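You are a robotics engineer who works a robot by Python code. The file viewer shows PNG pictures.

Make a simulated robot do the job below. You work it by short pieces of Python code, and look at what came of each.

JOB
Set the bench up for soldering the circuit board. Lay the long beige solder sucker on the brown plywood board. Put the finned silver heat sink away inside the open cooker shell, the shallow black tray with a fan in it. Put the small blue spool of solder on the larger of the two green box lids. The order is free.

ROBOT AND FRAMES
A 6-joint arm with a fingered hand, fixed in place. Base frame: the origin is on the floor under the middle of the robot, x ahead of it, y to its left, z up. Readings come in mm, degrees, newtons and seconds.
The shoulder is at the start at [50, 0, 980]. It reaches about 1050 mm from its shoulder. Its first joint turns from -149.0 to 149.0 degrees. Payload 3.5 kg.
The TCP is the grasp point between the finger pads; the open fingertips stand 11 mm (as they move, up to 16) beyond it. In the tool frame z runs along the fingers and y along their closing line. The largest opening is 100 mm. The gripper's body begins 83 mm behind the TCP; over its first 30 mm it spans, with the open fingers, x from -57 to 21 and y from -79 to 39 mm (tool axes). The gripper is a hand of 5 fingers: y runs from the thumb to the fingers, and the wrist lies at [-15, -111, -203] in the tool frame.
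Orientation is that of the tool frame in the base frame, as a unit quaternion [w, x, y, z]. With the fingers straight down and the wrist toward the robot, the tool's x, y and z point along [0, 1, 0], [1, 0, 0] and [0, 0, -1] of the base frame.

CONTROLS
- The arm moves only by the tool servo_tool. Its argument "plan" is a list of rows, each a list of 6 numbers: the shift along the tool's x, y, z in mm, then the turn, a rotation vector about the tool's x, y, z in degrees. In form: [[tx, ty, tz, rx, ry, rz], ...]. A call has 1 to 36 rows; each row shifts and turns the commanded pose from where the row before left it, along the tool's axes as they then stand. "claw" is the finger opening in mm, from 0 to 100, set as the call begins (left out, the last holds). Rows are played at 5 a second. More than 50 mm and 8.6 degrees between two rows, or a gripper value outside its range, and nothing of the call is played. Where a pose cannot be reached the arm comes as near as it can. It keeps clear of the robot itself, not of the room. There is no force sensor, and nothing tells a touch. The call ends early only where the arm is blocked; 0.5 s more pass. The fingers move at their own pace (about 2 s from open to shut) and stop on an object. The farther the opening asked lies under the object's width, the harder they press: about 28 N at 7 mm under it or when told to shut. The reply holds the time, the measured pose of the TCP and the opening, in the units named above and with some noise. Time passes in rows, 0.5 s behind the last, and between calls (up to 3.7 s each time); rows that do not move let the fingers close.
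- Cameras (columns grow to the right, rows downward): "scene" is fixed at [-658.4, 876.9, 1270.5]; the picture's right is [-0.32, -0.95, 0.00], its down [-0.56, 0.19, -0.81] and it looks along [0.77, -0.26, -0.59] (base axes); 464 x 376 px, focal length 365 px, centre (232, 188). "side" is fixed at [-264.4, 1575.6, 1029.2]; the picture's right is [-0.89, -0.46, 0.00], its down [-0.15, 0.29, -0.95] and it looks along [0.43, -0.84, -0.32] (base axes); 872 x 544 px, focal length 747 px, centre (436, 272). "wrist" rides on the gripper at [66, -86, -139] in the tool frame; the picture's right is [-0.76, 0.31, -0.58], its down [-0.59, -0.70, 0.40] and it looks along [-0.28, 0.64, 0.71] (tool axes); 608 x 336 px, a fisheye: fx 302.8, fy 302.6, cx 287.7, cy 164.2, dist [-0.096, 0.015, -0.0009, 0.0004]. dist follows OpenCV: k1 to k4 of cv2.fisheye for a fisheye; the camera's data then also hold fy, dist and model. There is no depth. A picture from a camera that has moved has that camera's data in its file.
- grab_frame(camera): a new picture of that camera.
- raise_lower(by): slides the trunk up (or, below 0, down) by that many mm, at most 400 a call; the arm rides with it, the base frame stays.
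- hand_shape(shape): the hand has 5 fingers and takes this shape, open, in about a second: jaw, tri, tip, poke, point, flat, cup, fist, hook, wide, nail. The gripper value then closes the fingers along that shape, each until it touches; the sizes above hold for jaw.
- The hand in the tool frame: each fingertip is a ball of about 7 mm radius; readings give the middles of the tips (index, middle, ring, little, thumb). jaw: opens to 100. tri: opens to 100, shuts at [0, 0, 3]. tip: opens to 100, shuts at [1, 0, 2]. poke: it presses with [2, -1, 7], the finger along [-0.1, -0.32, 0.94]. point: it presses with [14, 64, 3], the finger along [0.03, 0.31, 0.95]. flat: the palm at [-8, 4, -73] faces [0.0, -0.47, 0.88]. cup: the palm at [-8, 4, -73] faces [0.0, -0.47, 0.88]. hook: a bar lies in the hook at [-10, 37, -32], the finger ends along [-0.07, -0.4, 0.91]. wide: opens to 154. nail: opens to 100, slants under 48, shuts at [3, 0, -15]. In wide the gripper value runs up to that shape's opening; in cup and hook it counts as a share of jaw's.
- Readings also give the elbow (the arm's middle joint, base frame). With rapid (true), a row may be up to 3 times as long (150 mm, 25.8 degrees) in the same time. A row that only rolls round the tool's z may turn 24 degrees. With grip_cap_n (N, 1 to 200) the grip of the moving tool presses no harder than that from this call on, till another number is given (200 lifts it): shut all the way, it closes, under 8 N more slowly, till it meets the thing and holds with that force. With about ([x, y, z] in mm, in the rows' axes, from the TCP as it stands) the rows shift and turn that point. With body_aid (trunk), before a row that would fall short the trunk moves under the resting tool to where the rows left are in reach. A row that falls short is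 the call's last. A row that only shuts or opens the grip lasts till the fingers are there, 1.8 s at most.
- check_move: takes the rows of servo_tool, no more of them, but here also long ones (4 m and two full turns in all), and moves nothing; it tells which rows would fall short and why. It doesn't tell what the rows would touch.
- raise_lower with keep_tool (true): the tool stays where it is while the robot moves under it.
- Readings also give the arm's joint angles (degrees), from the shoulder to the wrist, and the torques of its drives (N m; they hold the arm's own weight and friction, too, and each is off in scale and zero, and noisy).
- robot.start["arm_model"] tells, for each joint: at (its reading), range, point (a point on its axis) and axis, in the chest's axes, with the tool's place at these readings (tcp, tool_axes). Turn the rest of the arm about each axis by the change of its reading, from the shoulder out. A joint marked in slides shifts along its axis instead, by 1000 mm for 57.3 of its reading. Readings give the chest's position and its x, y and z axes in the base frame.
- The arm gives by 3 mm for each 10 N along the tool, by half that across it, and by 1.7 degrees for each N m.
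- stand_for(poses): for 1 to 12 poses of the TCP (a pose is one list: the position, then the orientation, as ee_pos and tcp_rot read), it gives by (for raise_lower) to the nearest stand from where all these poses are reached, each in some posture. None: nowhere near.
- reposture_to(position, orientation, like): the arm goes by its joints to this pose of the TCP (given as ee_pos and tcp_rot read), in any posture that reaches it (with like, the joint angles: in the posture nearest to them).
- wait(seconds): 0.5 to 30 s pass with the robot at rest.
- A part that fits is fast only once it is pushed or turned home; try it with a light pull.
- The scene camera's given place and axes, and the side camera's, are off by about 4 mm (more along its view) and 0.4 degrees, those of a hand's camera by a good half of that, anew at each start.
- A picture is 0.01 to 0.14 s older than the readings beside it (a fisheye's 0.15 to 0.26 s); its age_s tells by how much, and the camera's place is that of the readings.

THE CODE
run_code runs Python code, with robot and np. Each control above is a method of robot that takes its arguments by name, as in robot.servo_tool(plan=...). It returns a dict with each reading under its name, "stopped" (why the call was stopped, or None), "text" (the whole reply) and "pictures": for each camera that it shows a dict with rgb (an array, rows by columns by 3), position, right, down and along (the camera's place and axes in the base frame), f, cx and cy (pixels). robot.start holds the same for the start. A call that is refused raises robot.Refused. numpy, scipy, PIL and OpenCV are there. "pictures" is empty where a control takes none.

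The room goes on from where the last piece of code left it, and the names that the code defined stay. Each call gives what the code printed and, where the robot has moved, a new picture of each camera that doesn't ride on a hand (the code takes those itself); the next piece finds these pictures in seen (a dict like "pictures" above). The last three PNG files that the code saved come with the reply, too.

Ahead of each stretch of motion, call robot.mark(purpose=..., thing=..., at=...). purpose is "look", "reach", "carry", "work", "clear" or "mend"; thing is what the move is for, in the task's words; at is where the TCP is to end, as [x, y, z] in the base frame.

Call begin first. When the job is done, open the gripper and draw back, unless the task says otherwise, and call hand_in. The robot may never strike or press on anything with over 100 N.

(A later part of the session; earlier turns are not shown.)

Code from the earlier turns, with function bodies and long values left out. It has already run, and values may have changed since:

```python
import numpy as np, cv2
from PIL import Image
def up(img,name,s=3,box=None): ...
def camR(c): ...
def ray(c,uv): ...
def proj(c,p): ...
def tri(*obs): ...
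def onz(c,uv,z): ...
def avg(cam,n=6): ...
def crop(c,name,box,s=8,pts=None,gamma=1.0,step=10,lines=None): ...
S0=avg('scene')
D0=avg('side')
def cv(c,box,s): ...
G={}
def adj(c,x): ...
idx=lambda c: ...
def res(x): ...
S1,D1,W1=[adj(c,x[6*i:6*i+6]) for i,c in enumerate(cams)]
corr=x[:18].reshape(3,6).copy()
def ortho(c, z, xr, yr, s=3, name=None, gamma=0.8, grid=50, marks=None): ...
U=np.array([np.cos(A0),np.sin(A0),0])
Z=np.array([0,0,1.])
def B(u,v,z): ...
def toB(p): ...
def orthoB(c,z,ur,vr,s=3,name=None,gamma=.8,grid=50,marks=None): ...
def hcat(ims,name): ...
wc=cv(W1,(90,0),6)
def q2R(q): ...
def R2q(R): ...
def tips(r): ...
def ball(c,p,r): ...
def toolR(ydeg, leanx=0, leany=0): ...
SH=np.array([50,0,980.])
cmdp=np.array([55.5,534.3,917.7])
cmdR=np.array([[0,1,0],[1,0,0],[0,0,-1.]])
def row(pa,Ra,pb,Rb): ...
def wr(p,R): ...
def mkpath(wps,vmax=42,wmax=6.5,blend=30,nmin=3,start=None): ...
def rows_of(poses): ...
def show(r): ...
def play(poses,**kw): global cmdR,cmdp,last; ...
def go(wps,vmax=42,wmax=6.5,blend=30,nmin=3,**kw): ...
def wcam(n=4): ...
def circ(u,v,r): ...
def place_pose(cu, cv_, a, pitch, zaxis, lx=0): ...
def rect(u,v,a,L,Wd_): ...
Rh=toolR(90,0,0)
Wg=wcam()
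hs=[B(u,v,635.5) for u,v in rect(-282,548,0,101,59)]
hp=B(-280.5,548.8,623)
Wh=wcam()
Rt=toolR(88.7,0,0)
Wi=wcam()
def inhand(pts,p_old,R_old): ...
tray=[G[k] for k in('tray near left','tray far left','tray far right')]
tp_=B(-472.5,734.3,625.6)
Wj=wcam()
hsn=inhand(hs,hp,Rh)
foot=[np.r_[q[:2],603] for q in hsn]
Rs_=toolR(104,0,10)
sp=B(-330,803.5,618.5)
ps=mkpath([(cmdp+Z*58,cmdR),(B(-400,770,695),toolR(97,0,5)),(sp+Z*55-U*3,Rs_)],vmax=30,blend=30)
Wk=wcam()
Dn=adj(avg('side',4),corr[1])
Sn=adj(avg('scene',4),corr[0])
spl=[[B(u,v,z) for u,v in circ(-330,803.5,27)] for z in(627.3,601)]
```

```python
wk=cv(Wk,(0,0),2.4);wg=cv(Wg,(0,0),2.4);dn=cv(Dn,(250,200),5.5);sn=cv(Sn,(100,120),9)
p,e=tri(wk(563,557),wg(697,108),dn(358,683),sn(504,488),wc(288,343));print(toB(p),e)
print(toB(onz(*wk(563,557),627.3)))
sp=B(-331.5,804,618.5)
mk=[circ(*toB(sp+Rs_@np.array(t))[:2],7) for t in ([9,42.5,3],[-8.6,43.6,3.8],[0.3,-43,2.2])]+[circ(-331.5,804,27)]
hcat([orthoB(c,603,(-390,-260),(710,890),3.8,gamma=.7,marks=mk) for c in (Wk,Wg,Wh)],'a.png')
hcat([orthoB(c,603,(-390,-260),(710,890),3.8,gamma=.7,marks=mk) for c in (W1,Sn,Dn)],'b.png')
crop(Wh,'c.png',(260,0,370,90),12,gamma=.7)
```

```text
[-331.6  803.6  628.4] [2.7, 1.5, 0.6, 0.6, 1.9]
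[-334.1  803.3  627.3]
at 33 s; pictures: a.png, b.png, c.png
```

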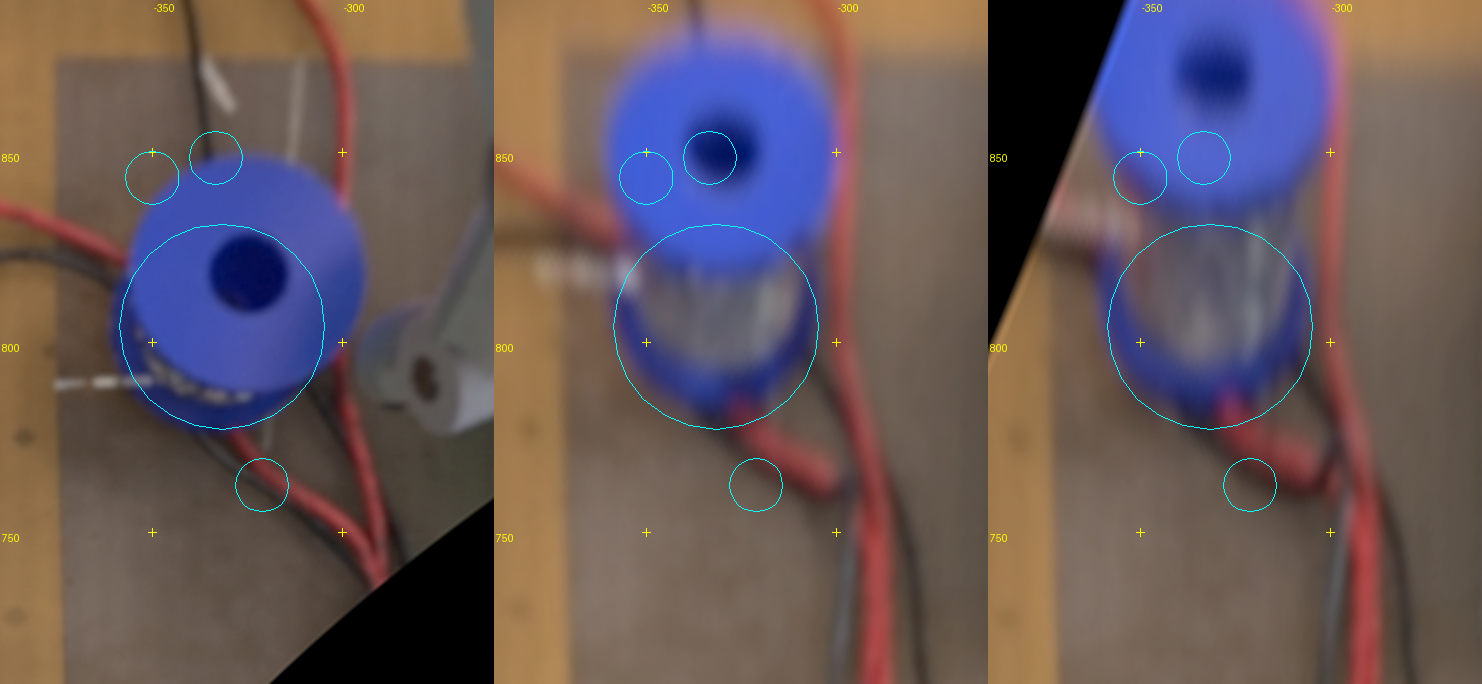

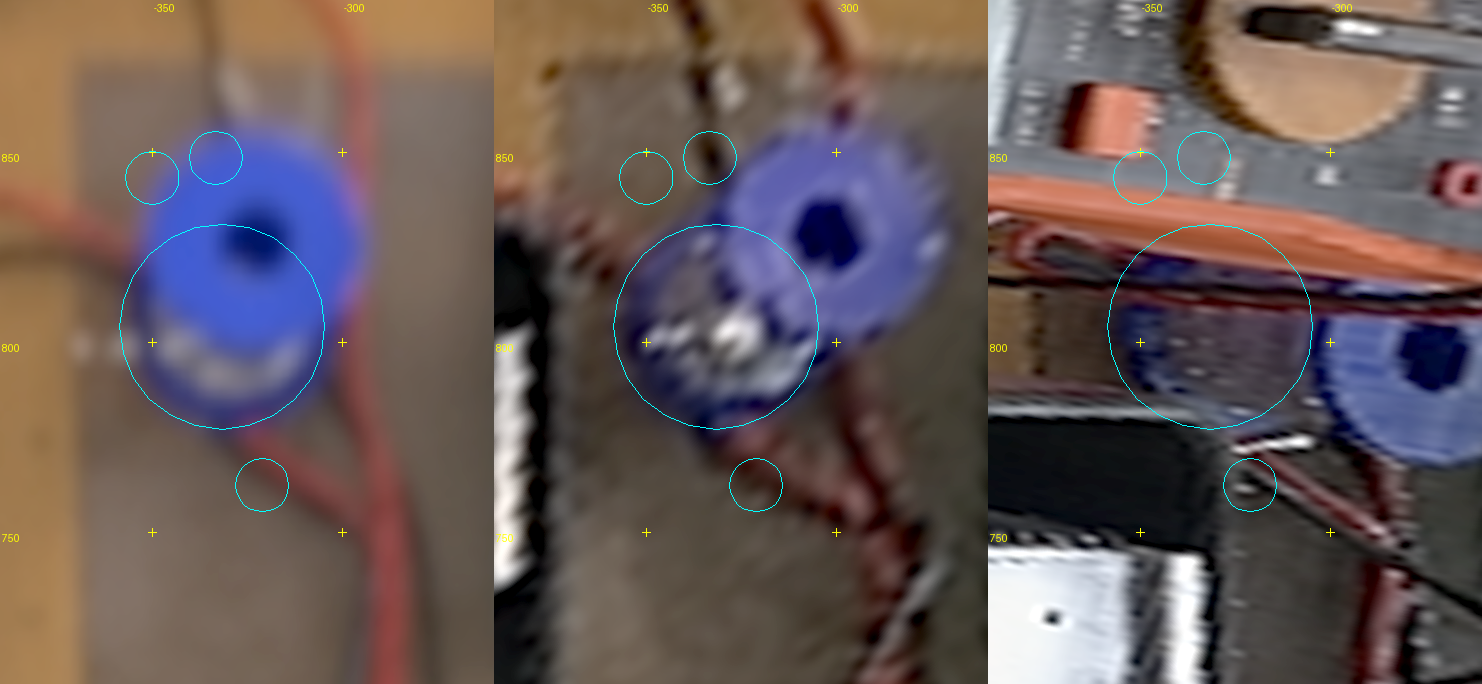

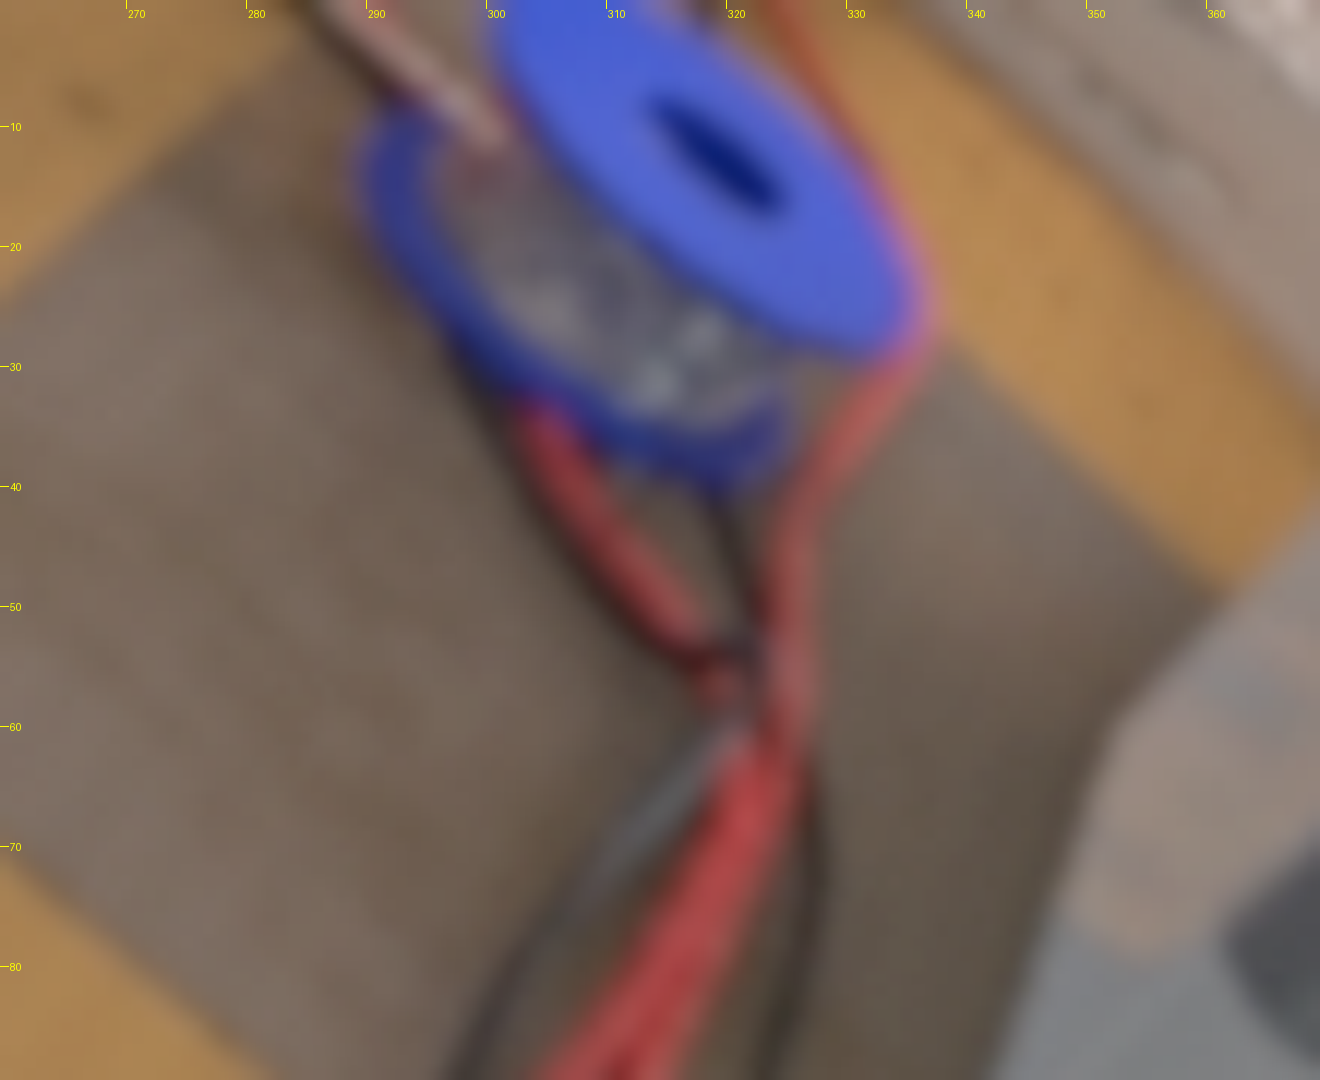

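```python
sp=B(-332,803.6,619.8)
robot.mark(purpose='reach',thing='small blue spool of solder',at=[float(v) for v in sp])
r=go([(sp,Rs_)],vmax=16)
r=play([(cmdp,cmdR)],claw=32,grip_cap_n=18)
Wl=wcam();Dn=adj(avg('side',4),corr[1]);Sn=adj(avg('scene',4),corr[0])
spl=[[B(u,v,z) for u,v in circ(-332,803.6,27)] for z in(628,604)]
crop(Wl,'a.png',(0,0,608,336),2.4,gamma=.8,step=20,lines=spl)
crop(Dn,'b.png',(250,230,400,370),8,gamma=.6,lines=spl)
crop(Sn,'c.png',(120,130,200,210),12,gamma=.6,lines=spl)
```

```text
stopped None t 34.9 B [-332.5  802.1  618.2] err [-0.5 -1.5 -1.6] rot err [ 0.1 -0.1  0.1] w 71.6
 tips [[9.0, 42.5, 3.1], [-8.6, 43.6, 3.8], [-24.4, -15.9, -41.0], [-32.4, -15.7, -49.2], [0.3, -43.0, 2.2]]
 j [-73.9, 78.1, 0.0, 16.2, -23.7, -45.9, 23.3] tq [-1.73, 21.36, -2.33, -6.45, -0.16, 0.88, 0.16] chest [-0.3, 2.4, 978.6]
stopped None t 37.3 B [-333.3  802.5  618.3] err [-1.3 -1.1 -1.5] rot err [ 0.1 -0.   0.1] w 42.5
 tips [[8.6, 26.8, 3.9], [-8.9, 26.7, 3.9], [-22.7, -21.0, -53.3], [-31.9, -17.0, -62.9], [0.1, -33.0, 3.2]]
 j [-73.8, 78.2, 0.0, 16.2, -23.6, -45.9, 23.1] tq [-0.33, 18.27, -2.06, -6.74, -0.08, 0.45, 0.07] chest [-0.4, 2.2, 978.6]
at 37 s; pictures: scene, side, a.png, b.png, c.png
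```

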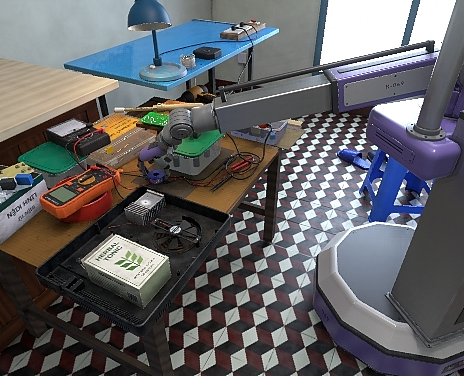

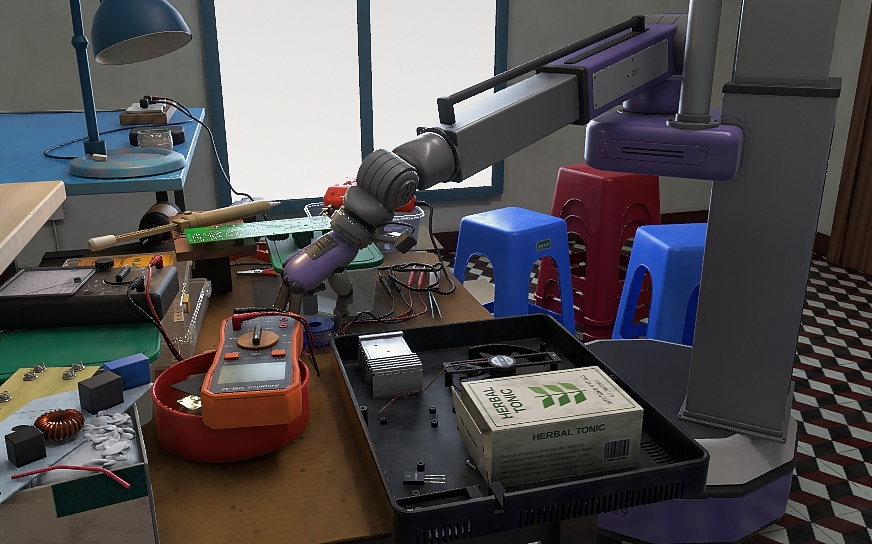

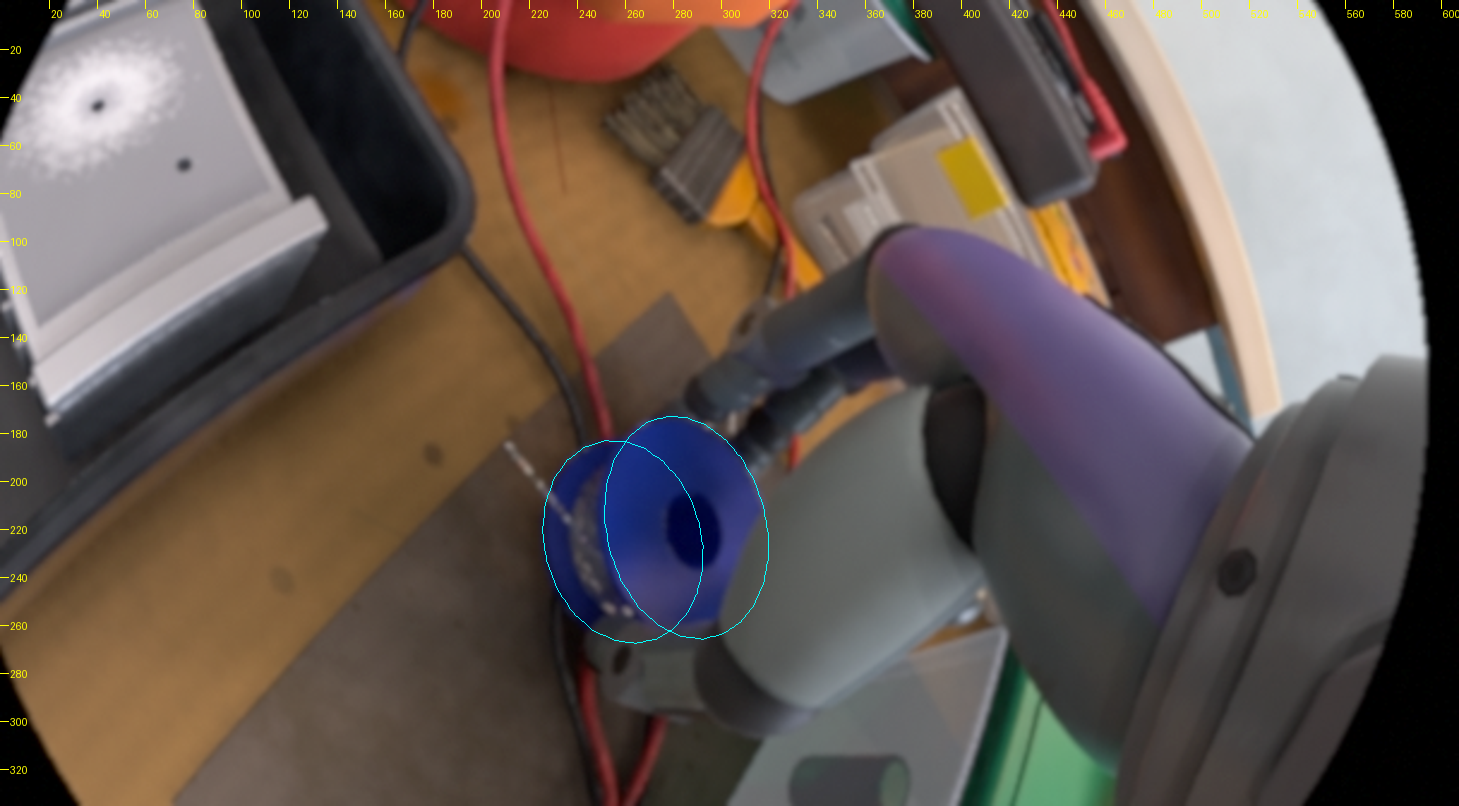

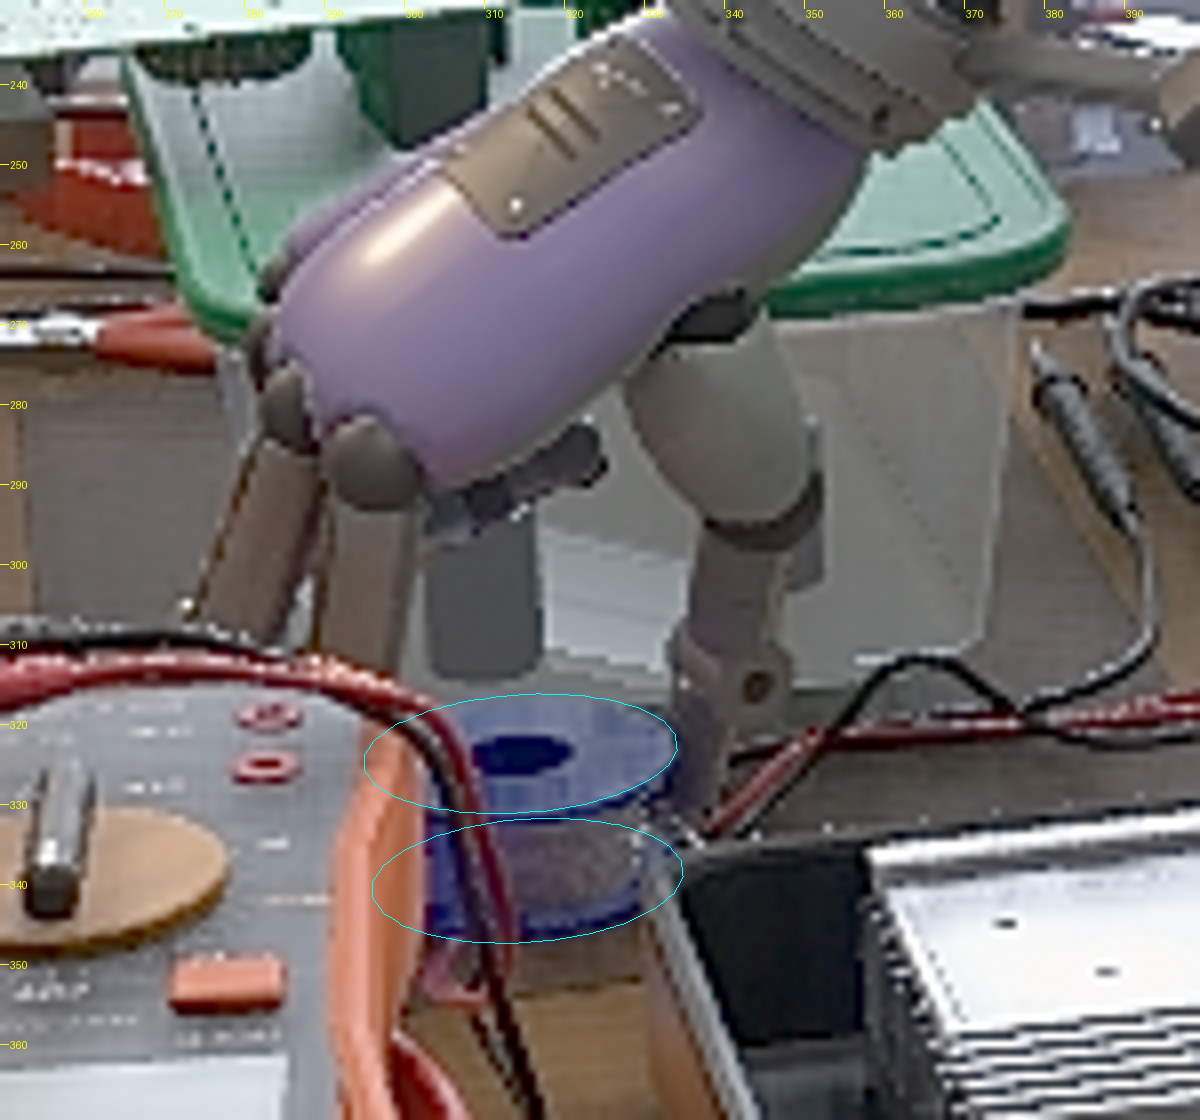

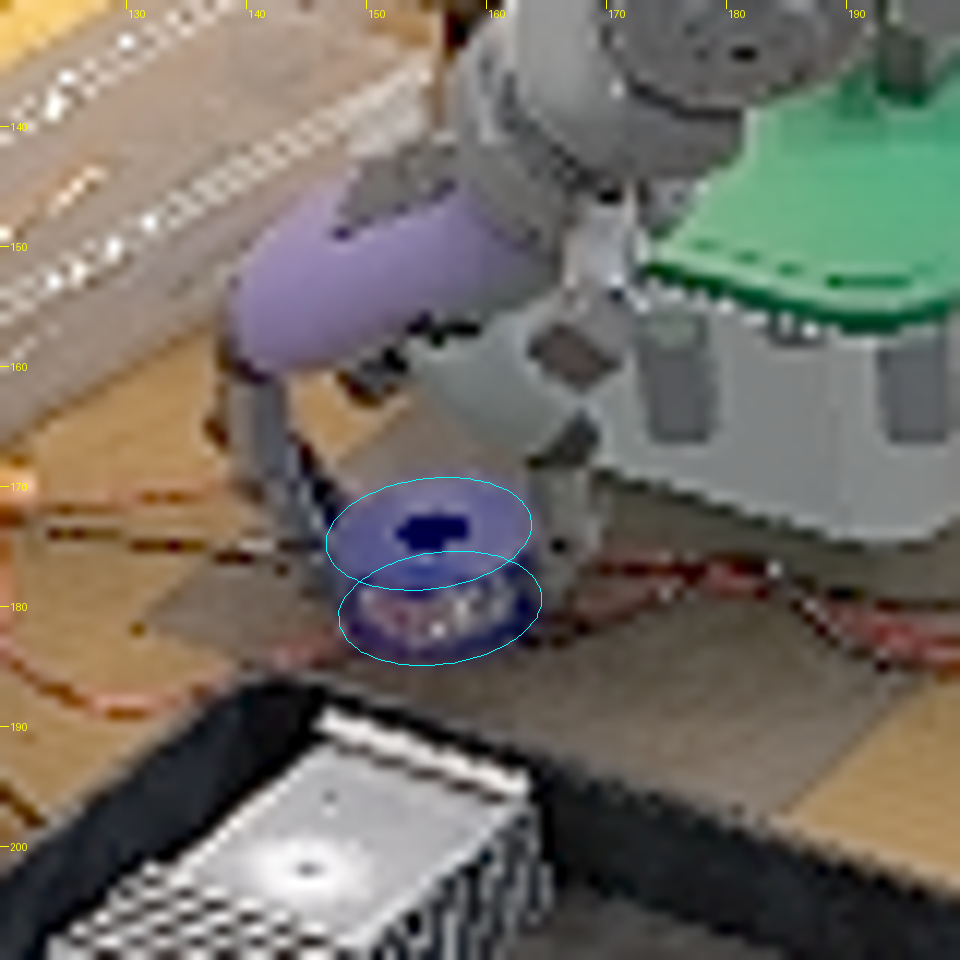

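```python
lp=B(-226,760,707)
robot.mark(purpose='carry',thing='small blue spool of solder',at=[float(v) for v in lp])
r=go([(sp+Z*42,Rs_)],vmax=14)
Wm=wcam();Dn=adj(avg('side',4),corr[1]);Sn=adj(avg('scene',4),corr[0])
spn=[inhand(L,sp,Rs_) for L in spl]
crop(Wm,'a.png',(0,0,608,336),2.4,gamma=.8,step=20,lines=spn)
crop(Dn,'b.png',(250,230,400,370),8,gamma=.6,lines=spn)
crop(Sn,'c.png',(120,130,200,210),12,gamma=.6,lines=spn)
```

```text
stopped None t 38.6 B [-332.7  802.6  661.5] err [-0.7 -1.  -0.3] rot err [ 0.1 -0.1  0.1] w 41.9
 tips [[9.3, 26.3, 3.2], [-9.6, 27.6, 4.1], [-23.8, -20.3, -53.9], [-31.9, -17.0, -62.9], [0.1, -33.0, 3.2]]
 j [-73.8, 81.3, 0.0, 15.7, -22.5, -48.8, 21.5] tq [-1.5, 22.16, -1.99, -5.18, -0.2, 0.91, 0.17] chest [-0.2, 2.5, 978.6]
at 39 s; pictures: scene, side, a.png, b.png, c.png
```

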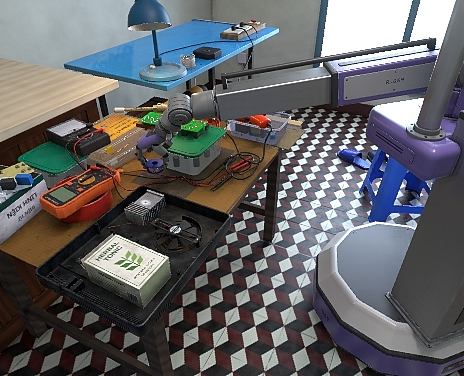

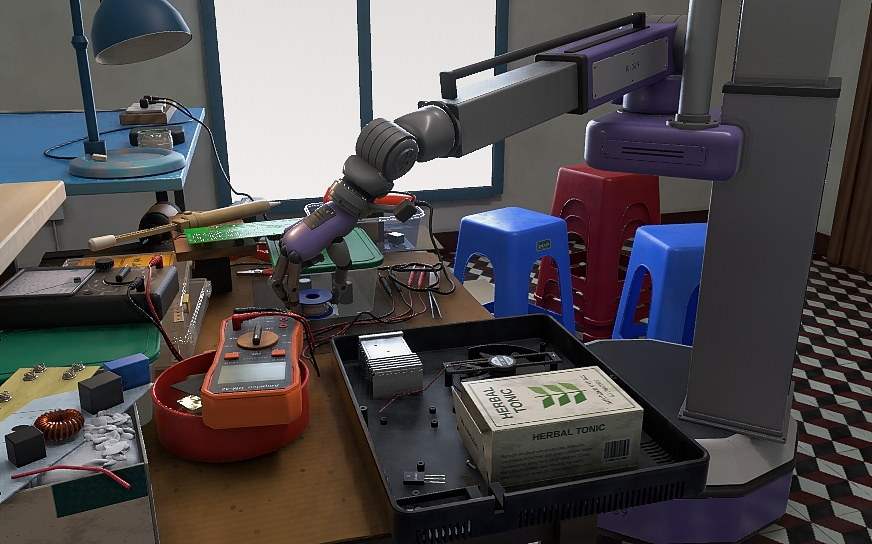

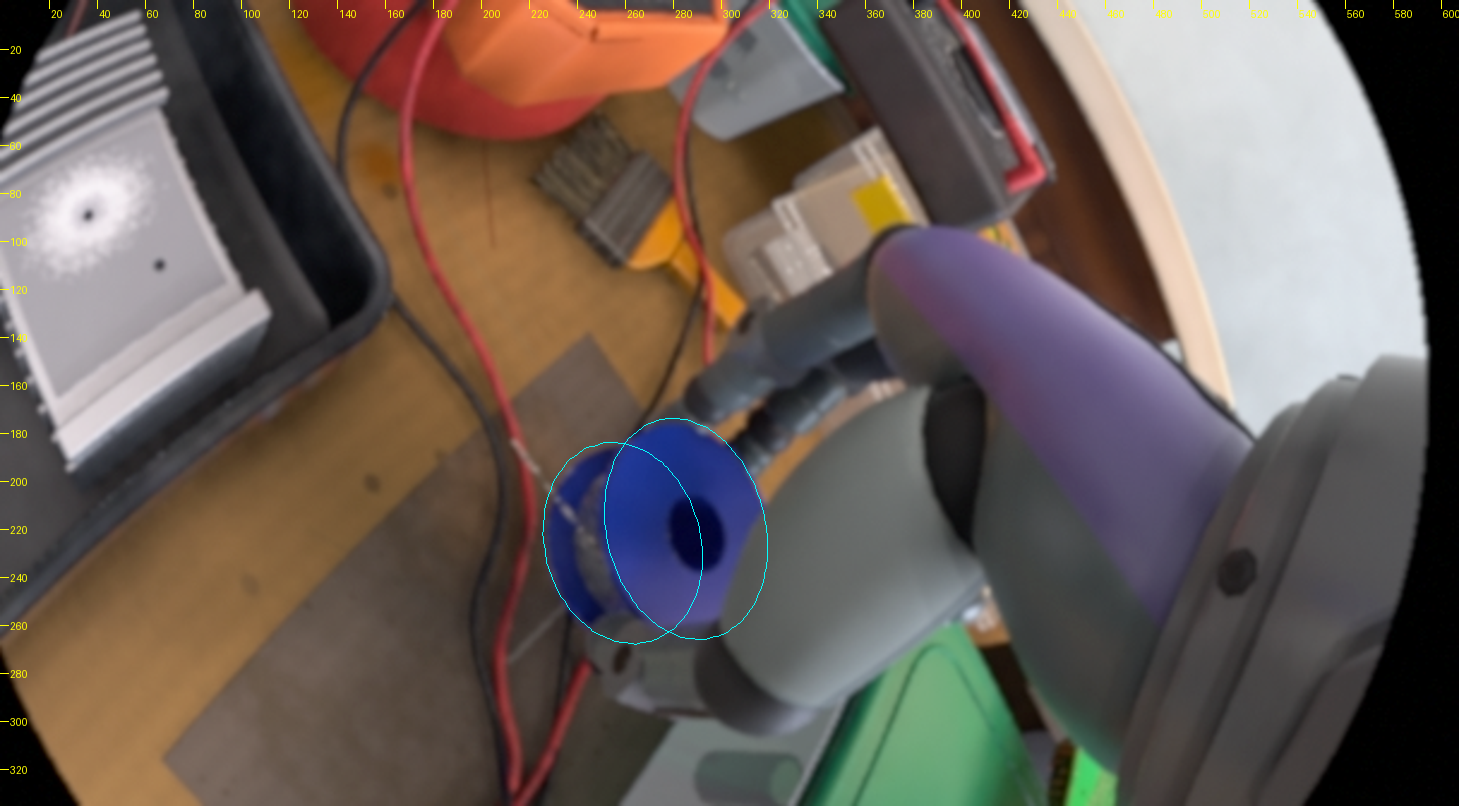

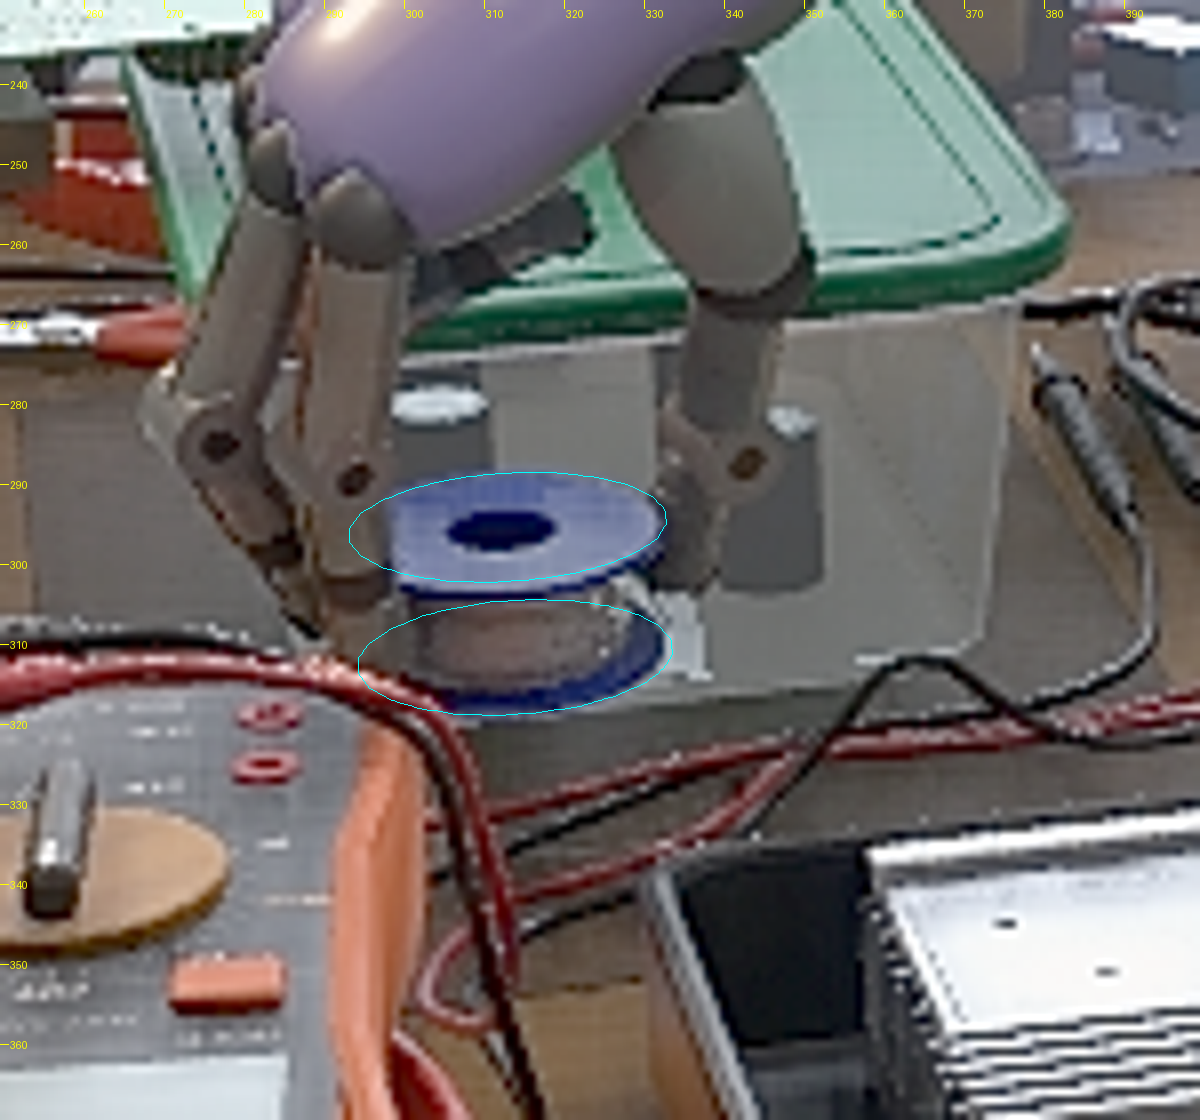

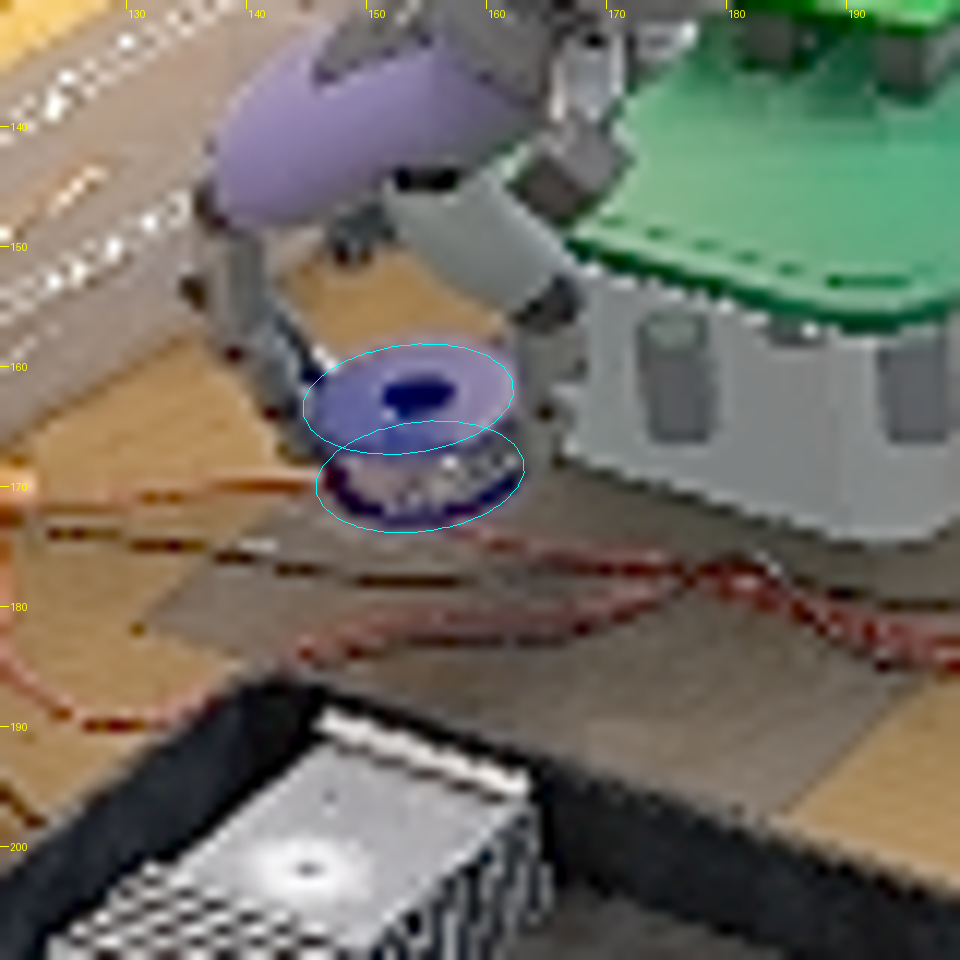

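```python
lp=B(-225,760,705.8)
robot.mark(purpose='carry',thing='small blue spool of solder',at=[float(v) for v in lp])
ps=mkpath([(B(-328,802,735),Rs_),(B(-275,781,746),Rs_),(B(-227,761,736),Rs_),(lp+Z*3,Rs_)],vmax=24,blend=26)+[(lp+Z*1,Rs_),(lp,Rs_)]
for p,R in ps: print(toB(p))
r=play(ps)
Wn=wcam();Dn=adj(avg('side',4),corr[1]);Sn=adj(avg('scene',4),corr[0])
spn=[inhand(L,sp,Rs_) for L in spl]
crop(Wn,'a.png',(0,0,608,336),2.4,gamma=.8,step=20,lines=spn)
crop(Dn,'b.png',(250,170,400,300),8,gamma=.7,lines=spn)
crop(Sn,'c.png',(140,100,230,180),12,gamma=.7,lines=spn)
```

```text
[-331.6  803.4  669.4]
[-330.5  803.   689.1]
[-329.   802.4  712.6]
[-322.8  799.9  731.7]
[-304.9  792.8  739.7]
[-283.3  784.3  743.6]
[-261.7  775.5  742.9]
[-240.9  766.8  738.1]
[-228.5  761.6  727.1]
[-225.6  760.3  714. ]
[-225.   760.   708.8]
[-225.   760.   706.8]
[-225.   760.   705.8]
stopped None t 41.6 B [-224.7  760.6  706.2] err [0.3 0.6 0.4] rot err [-0.   0.   0.1] w 41.8
 tips [[9.3, 26.3, 3.2], [-9.6, 26.4, 3.9], [-23.0, -19.3, -55.3], [-32.0, -17.0, -63.5], [0.1, -33.0, 3.2]]
 j [-67.5, 84.0, 0.0, 10.5, -17.4, -49.1, 12.4] tq [-2.23, 16.15, -1.87, -3.25, 0.07, 0.47, 0.17] chest [0.6, 2.6, 979.3]
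at 42 s; pictures: scene, side, a.png, b.png, c.png
```

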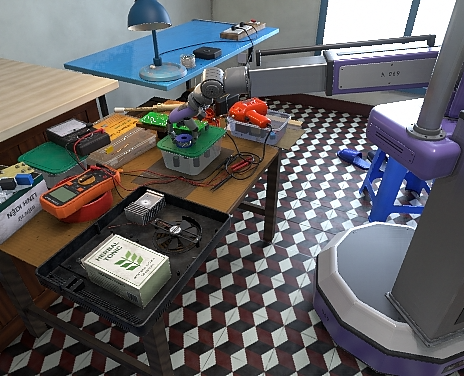

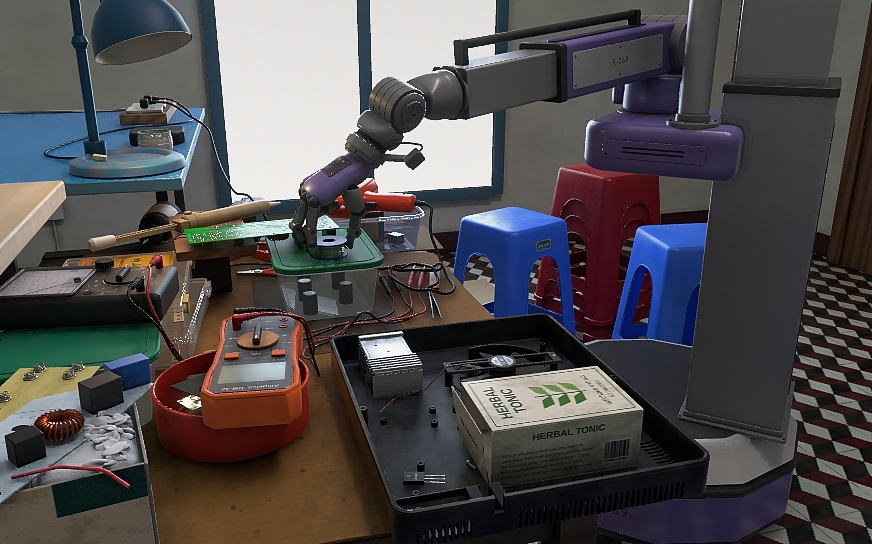

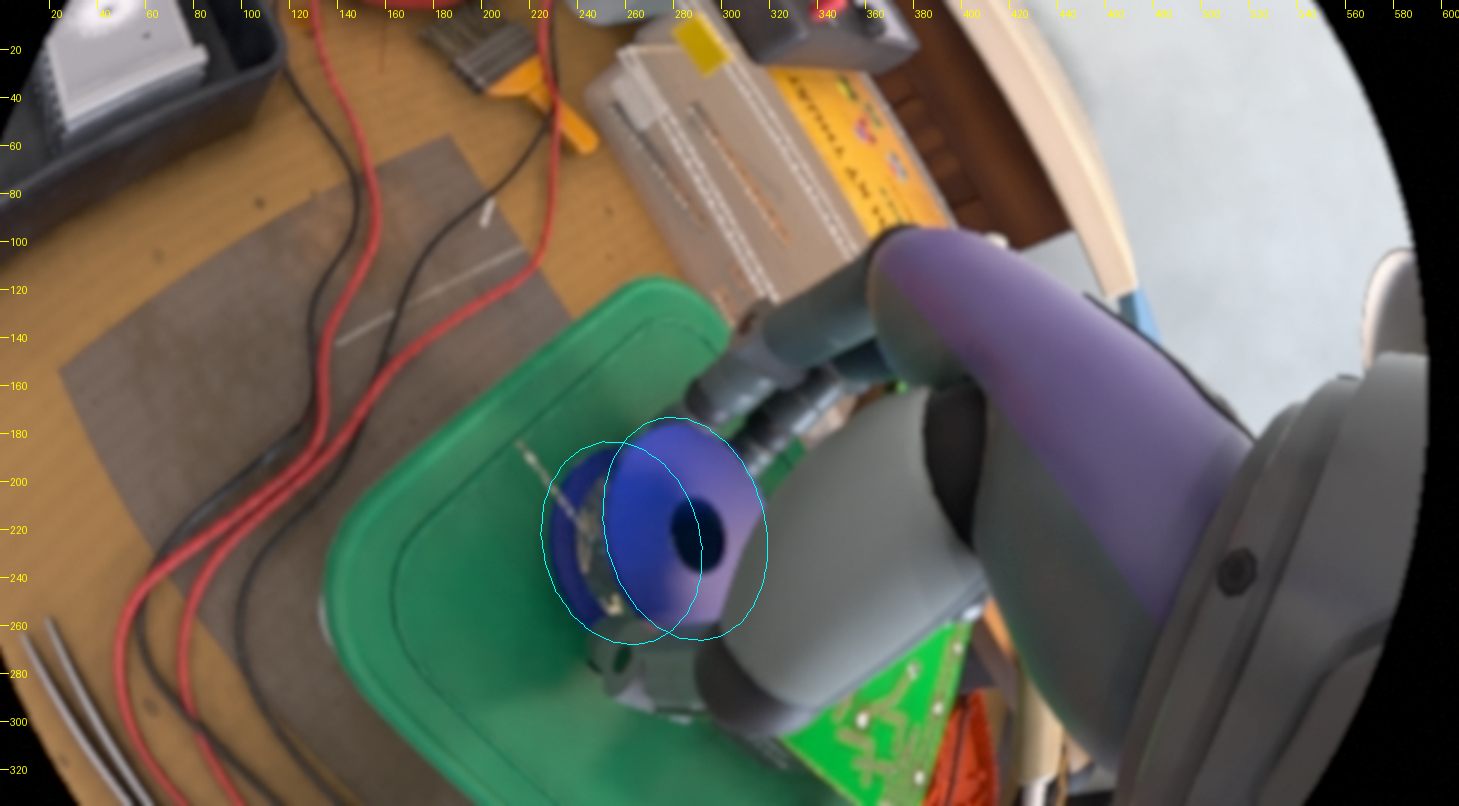

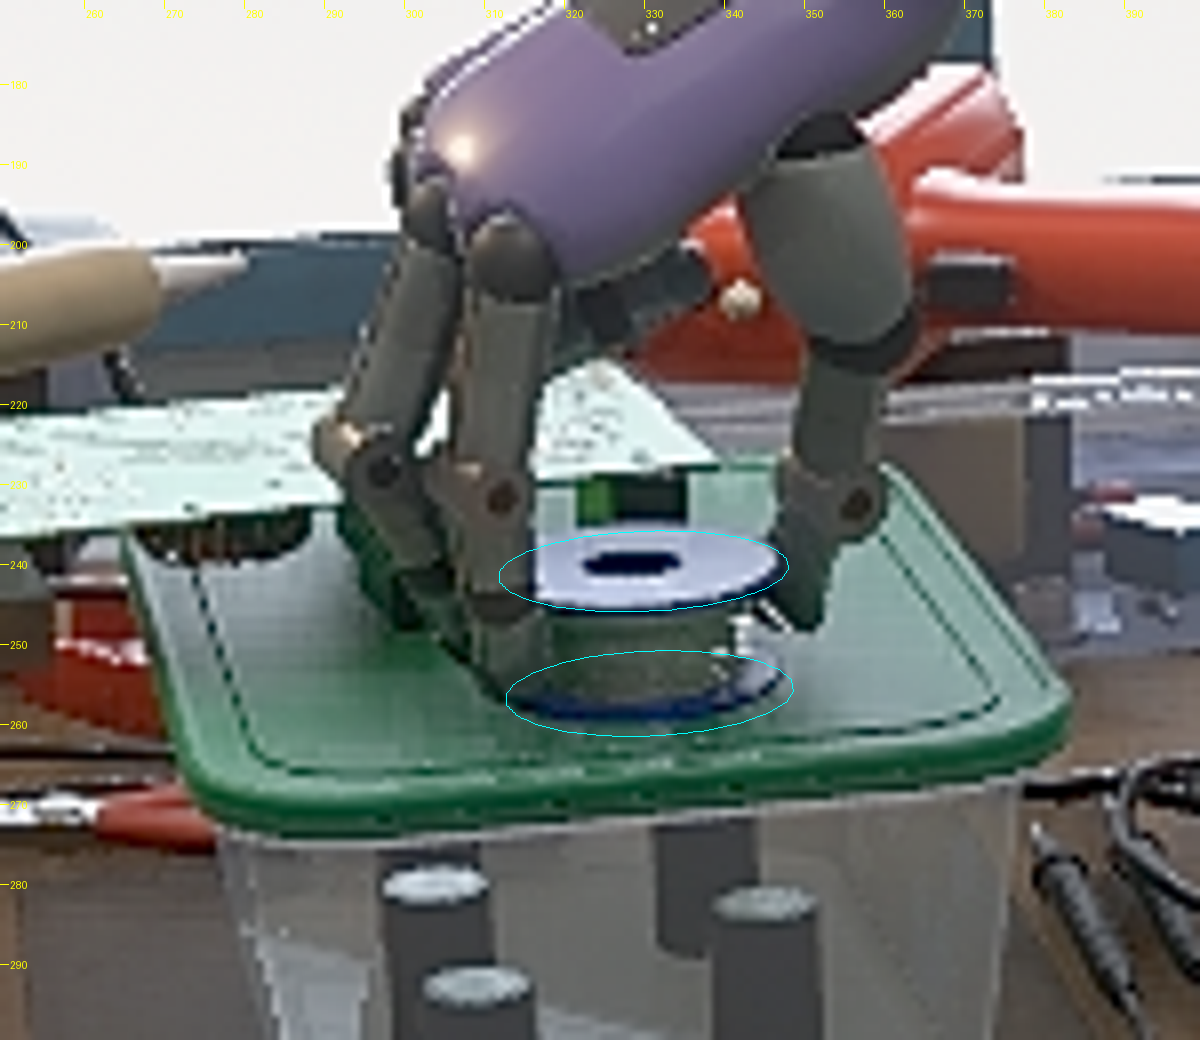

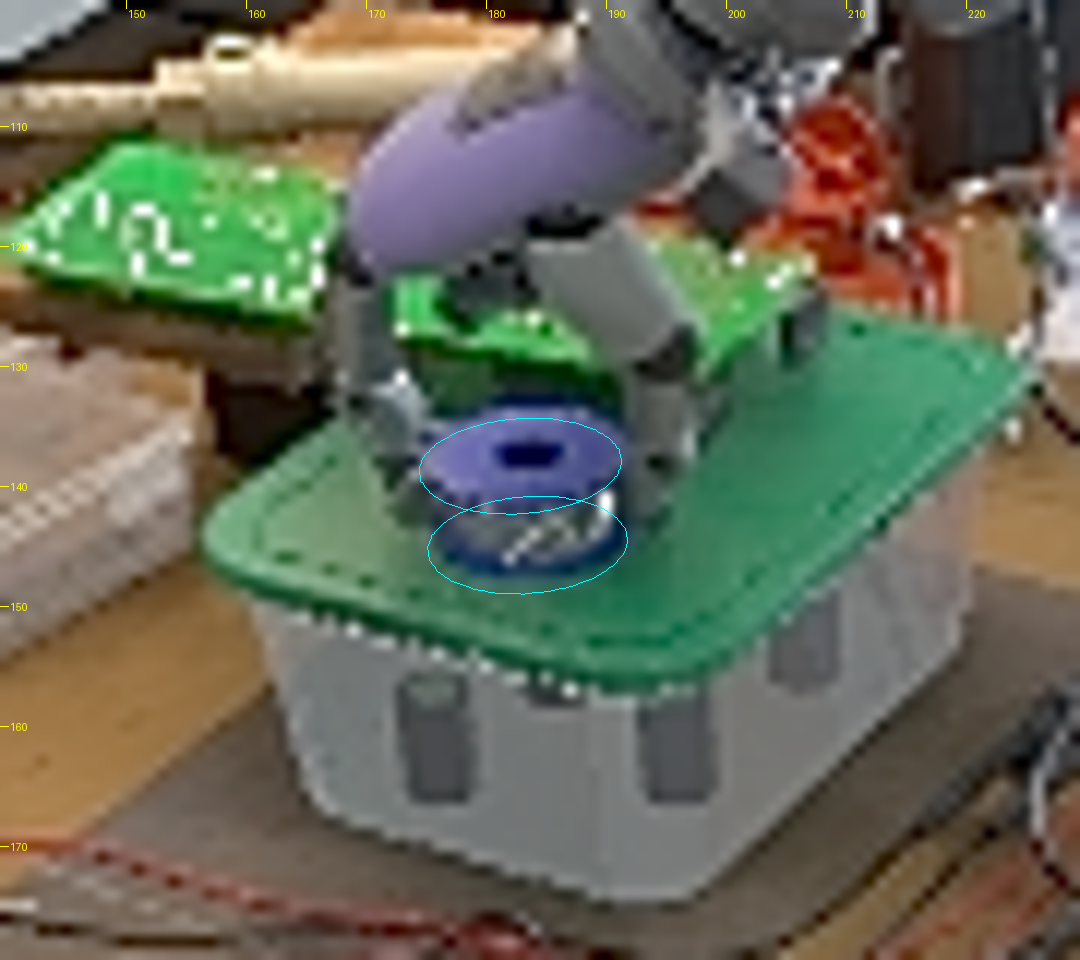

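```python
endp=B(-262,640,850)
robot.mark(purpose='clear',thing='small blue spool of solder',at=[float(v) for v in endp])
r=play([(cmdp,cmdR)],claw=76)
r=go([(cmdp+Z*70-U*3,cmdR),(endp,toolR(100,0,6))],vmax=34,blend=40)
Wo=wcam();Dn=adj(avg('side',6),corr[1]);Sn=adj(avg('scene',6),corr[0])
crop(Wo,'a.png',(0,0,608,336),2.4,gamma=.8,step=20)
crop(Dn,'b.png',(60,150,560,450),3,gamma=.7,step=20,lines=[[G['tip3'],G['end3']]])
def diff(a,b,s):
    A=a['rgb'].astype(float);Bq=b['rgb'].astype(float);Bq*=A.mean((0,1))/Bq.mean((0,1))
    d=np.clip(np.abs(A-Bq).max(2)*3,0,255).astype(np.uint8);return Image.fromarray(d).resize((int(d.shape[1]*s),int(d.shape[0]*s))).convert('RGB')
hcat([diff(D0,Dn,1.2),diff(S0,Sn,1.7)],'c.png')
```

```text
stopped None t 43.4 B [-225.4  760.1  704.6] err [-0.4  0.1 -1.2] rot err [ 0.1 -0.1  0.1] w 76.2
 tips [[9.1, 45.3, 2.8], [-8.9, 44.2, 3.7], [-23.5, -16.8, -41.3], [-32.7, -15.7, -48.8], [0.3, -45.8, 3.0]]
 j [-67.5, 83.9, 0.0, 10.6, -17.4, -49.1, 12.4] tq [-1.29, 18.98, -2.0, -3.21, -0.02, 0.9, 0.15] chest [0.6, 2.7, 979.3]
stopped None t 45.9 B [-262.4  640.1  849.9] err [-0.4  0.1 -0.1] rot err [-0.  -0.2  0.1] w 76.2
 tips [[9.1, 45.3, 2.8], [-8.9, 44.2, 3.7], [-23.5, -16.8, -41.3], [-32.7, -15.7, -48.8], [0.3, -45.8, 3.0]]
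 j [-75.0, 97.4, 0.0, 5.3, -18.5, -64.5, 21.0] tq [-1.45, 16.38, -1.85, 3.92, -0.07, 0.77, 0.14] chest [0.4, 2.6, 979.3]
at 46 s; pictures: scene, side, a.png, b.png, c.png
```

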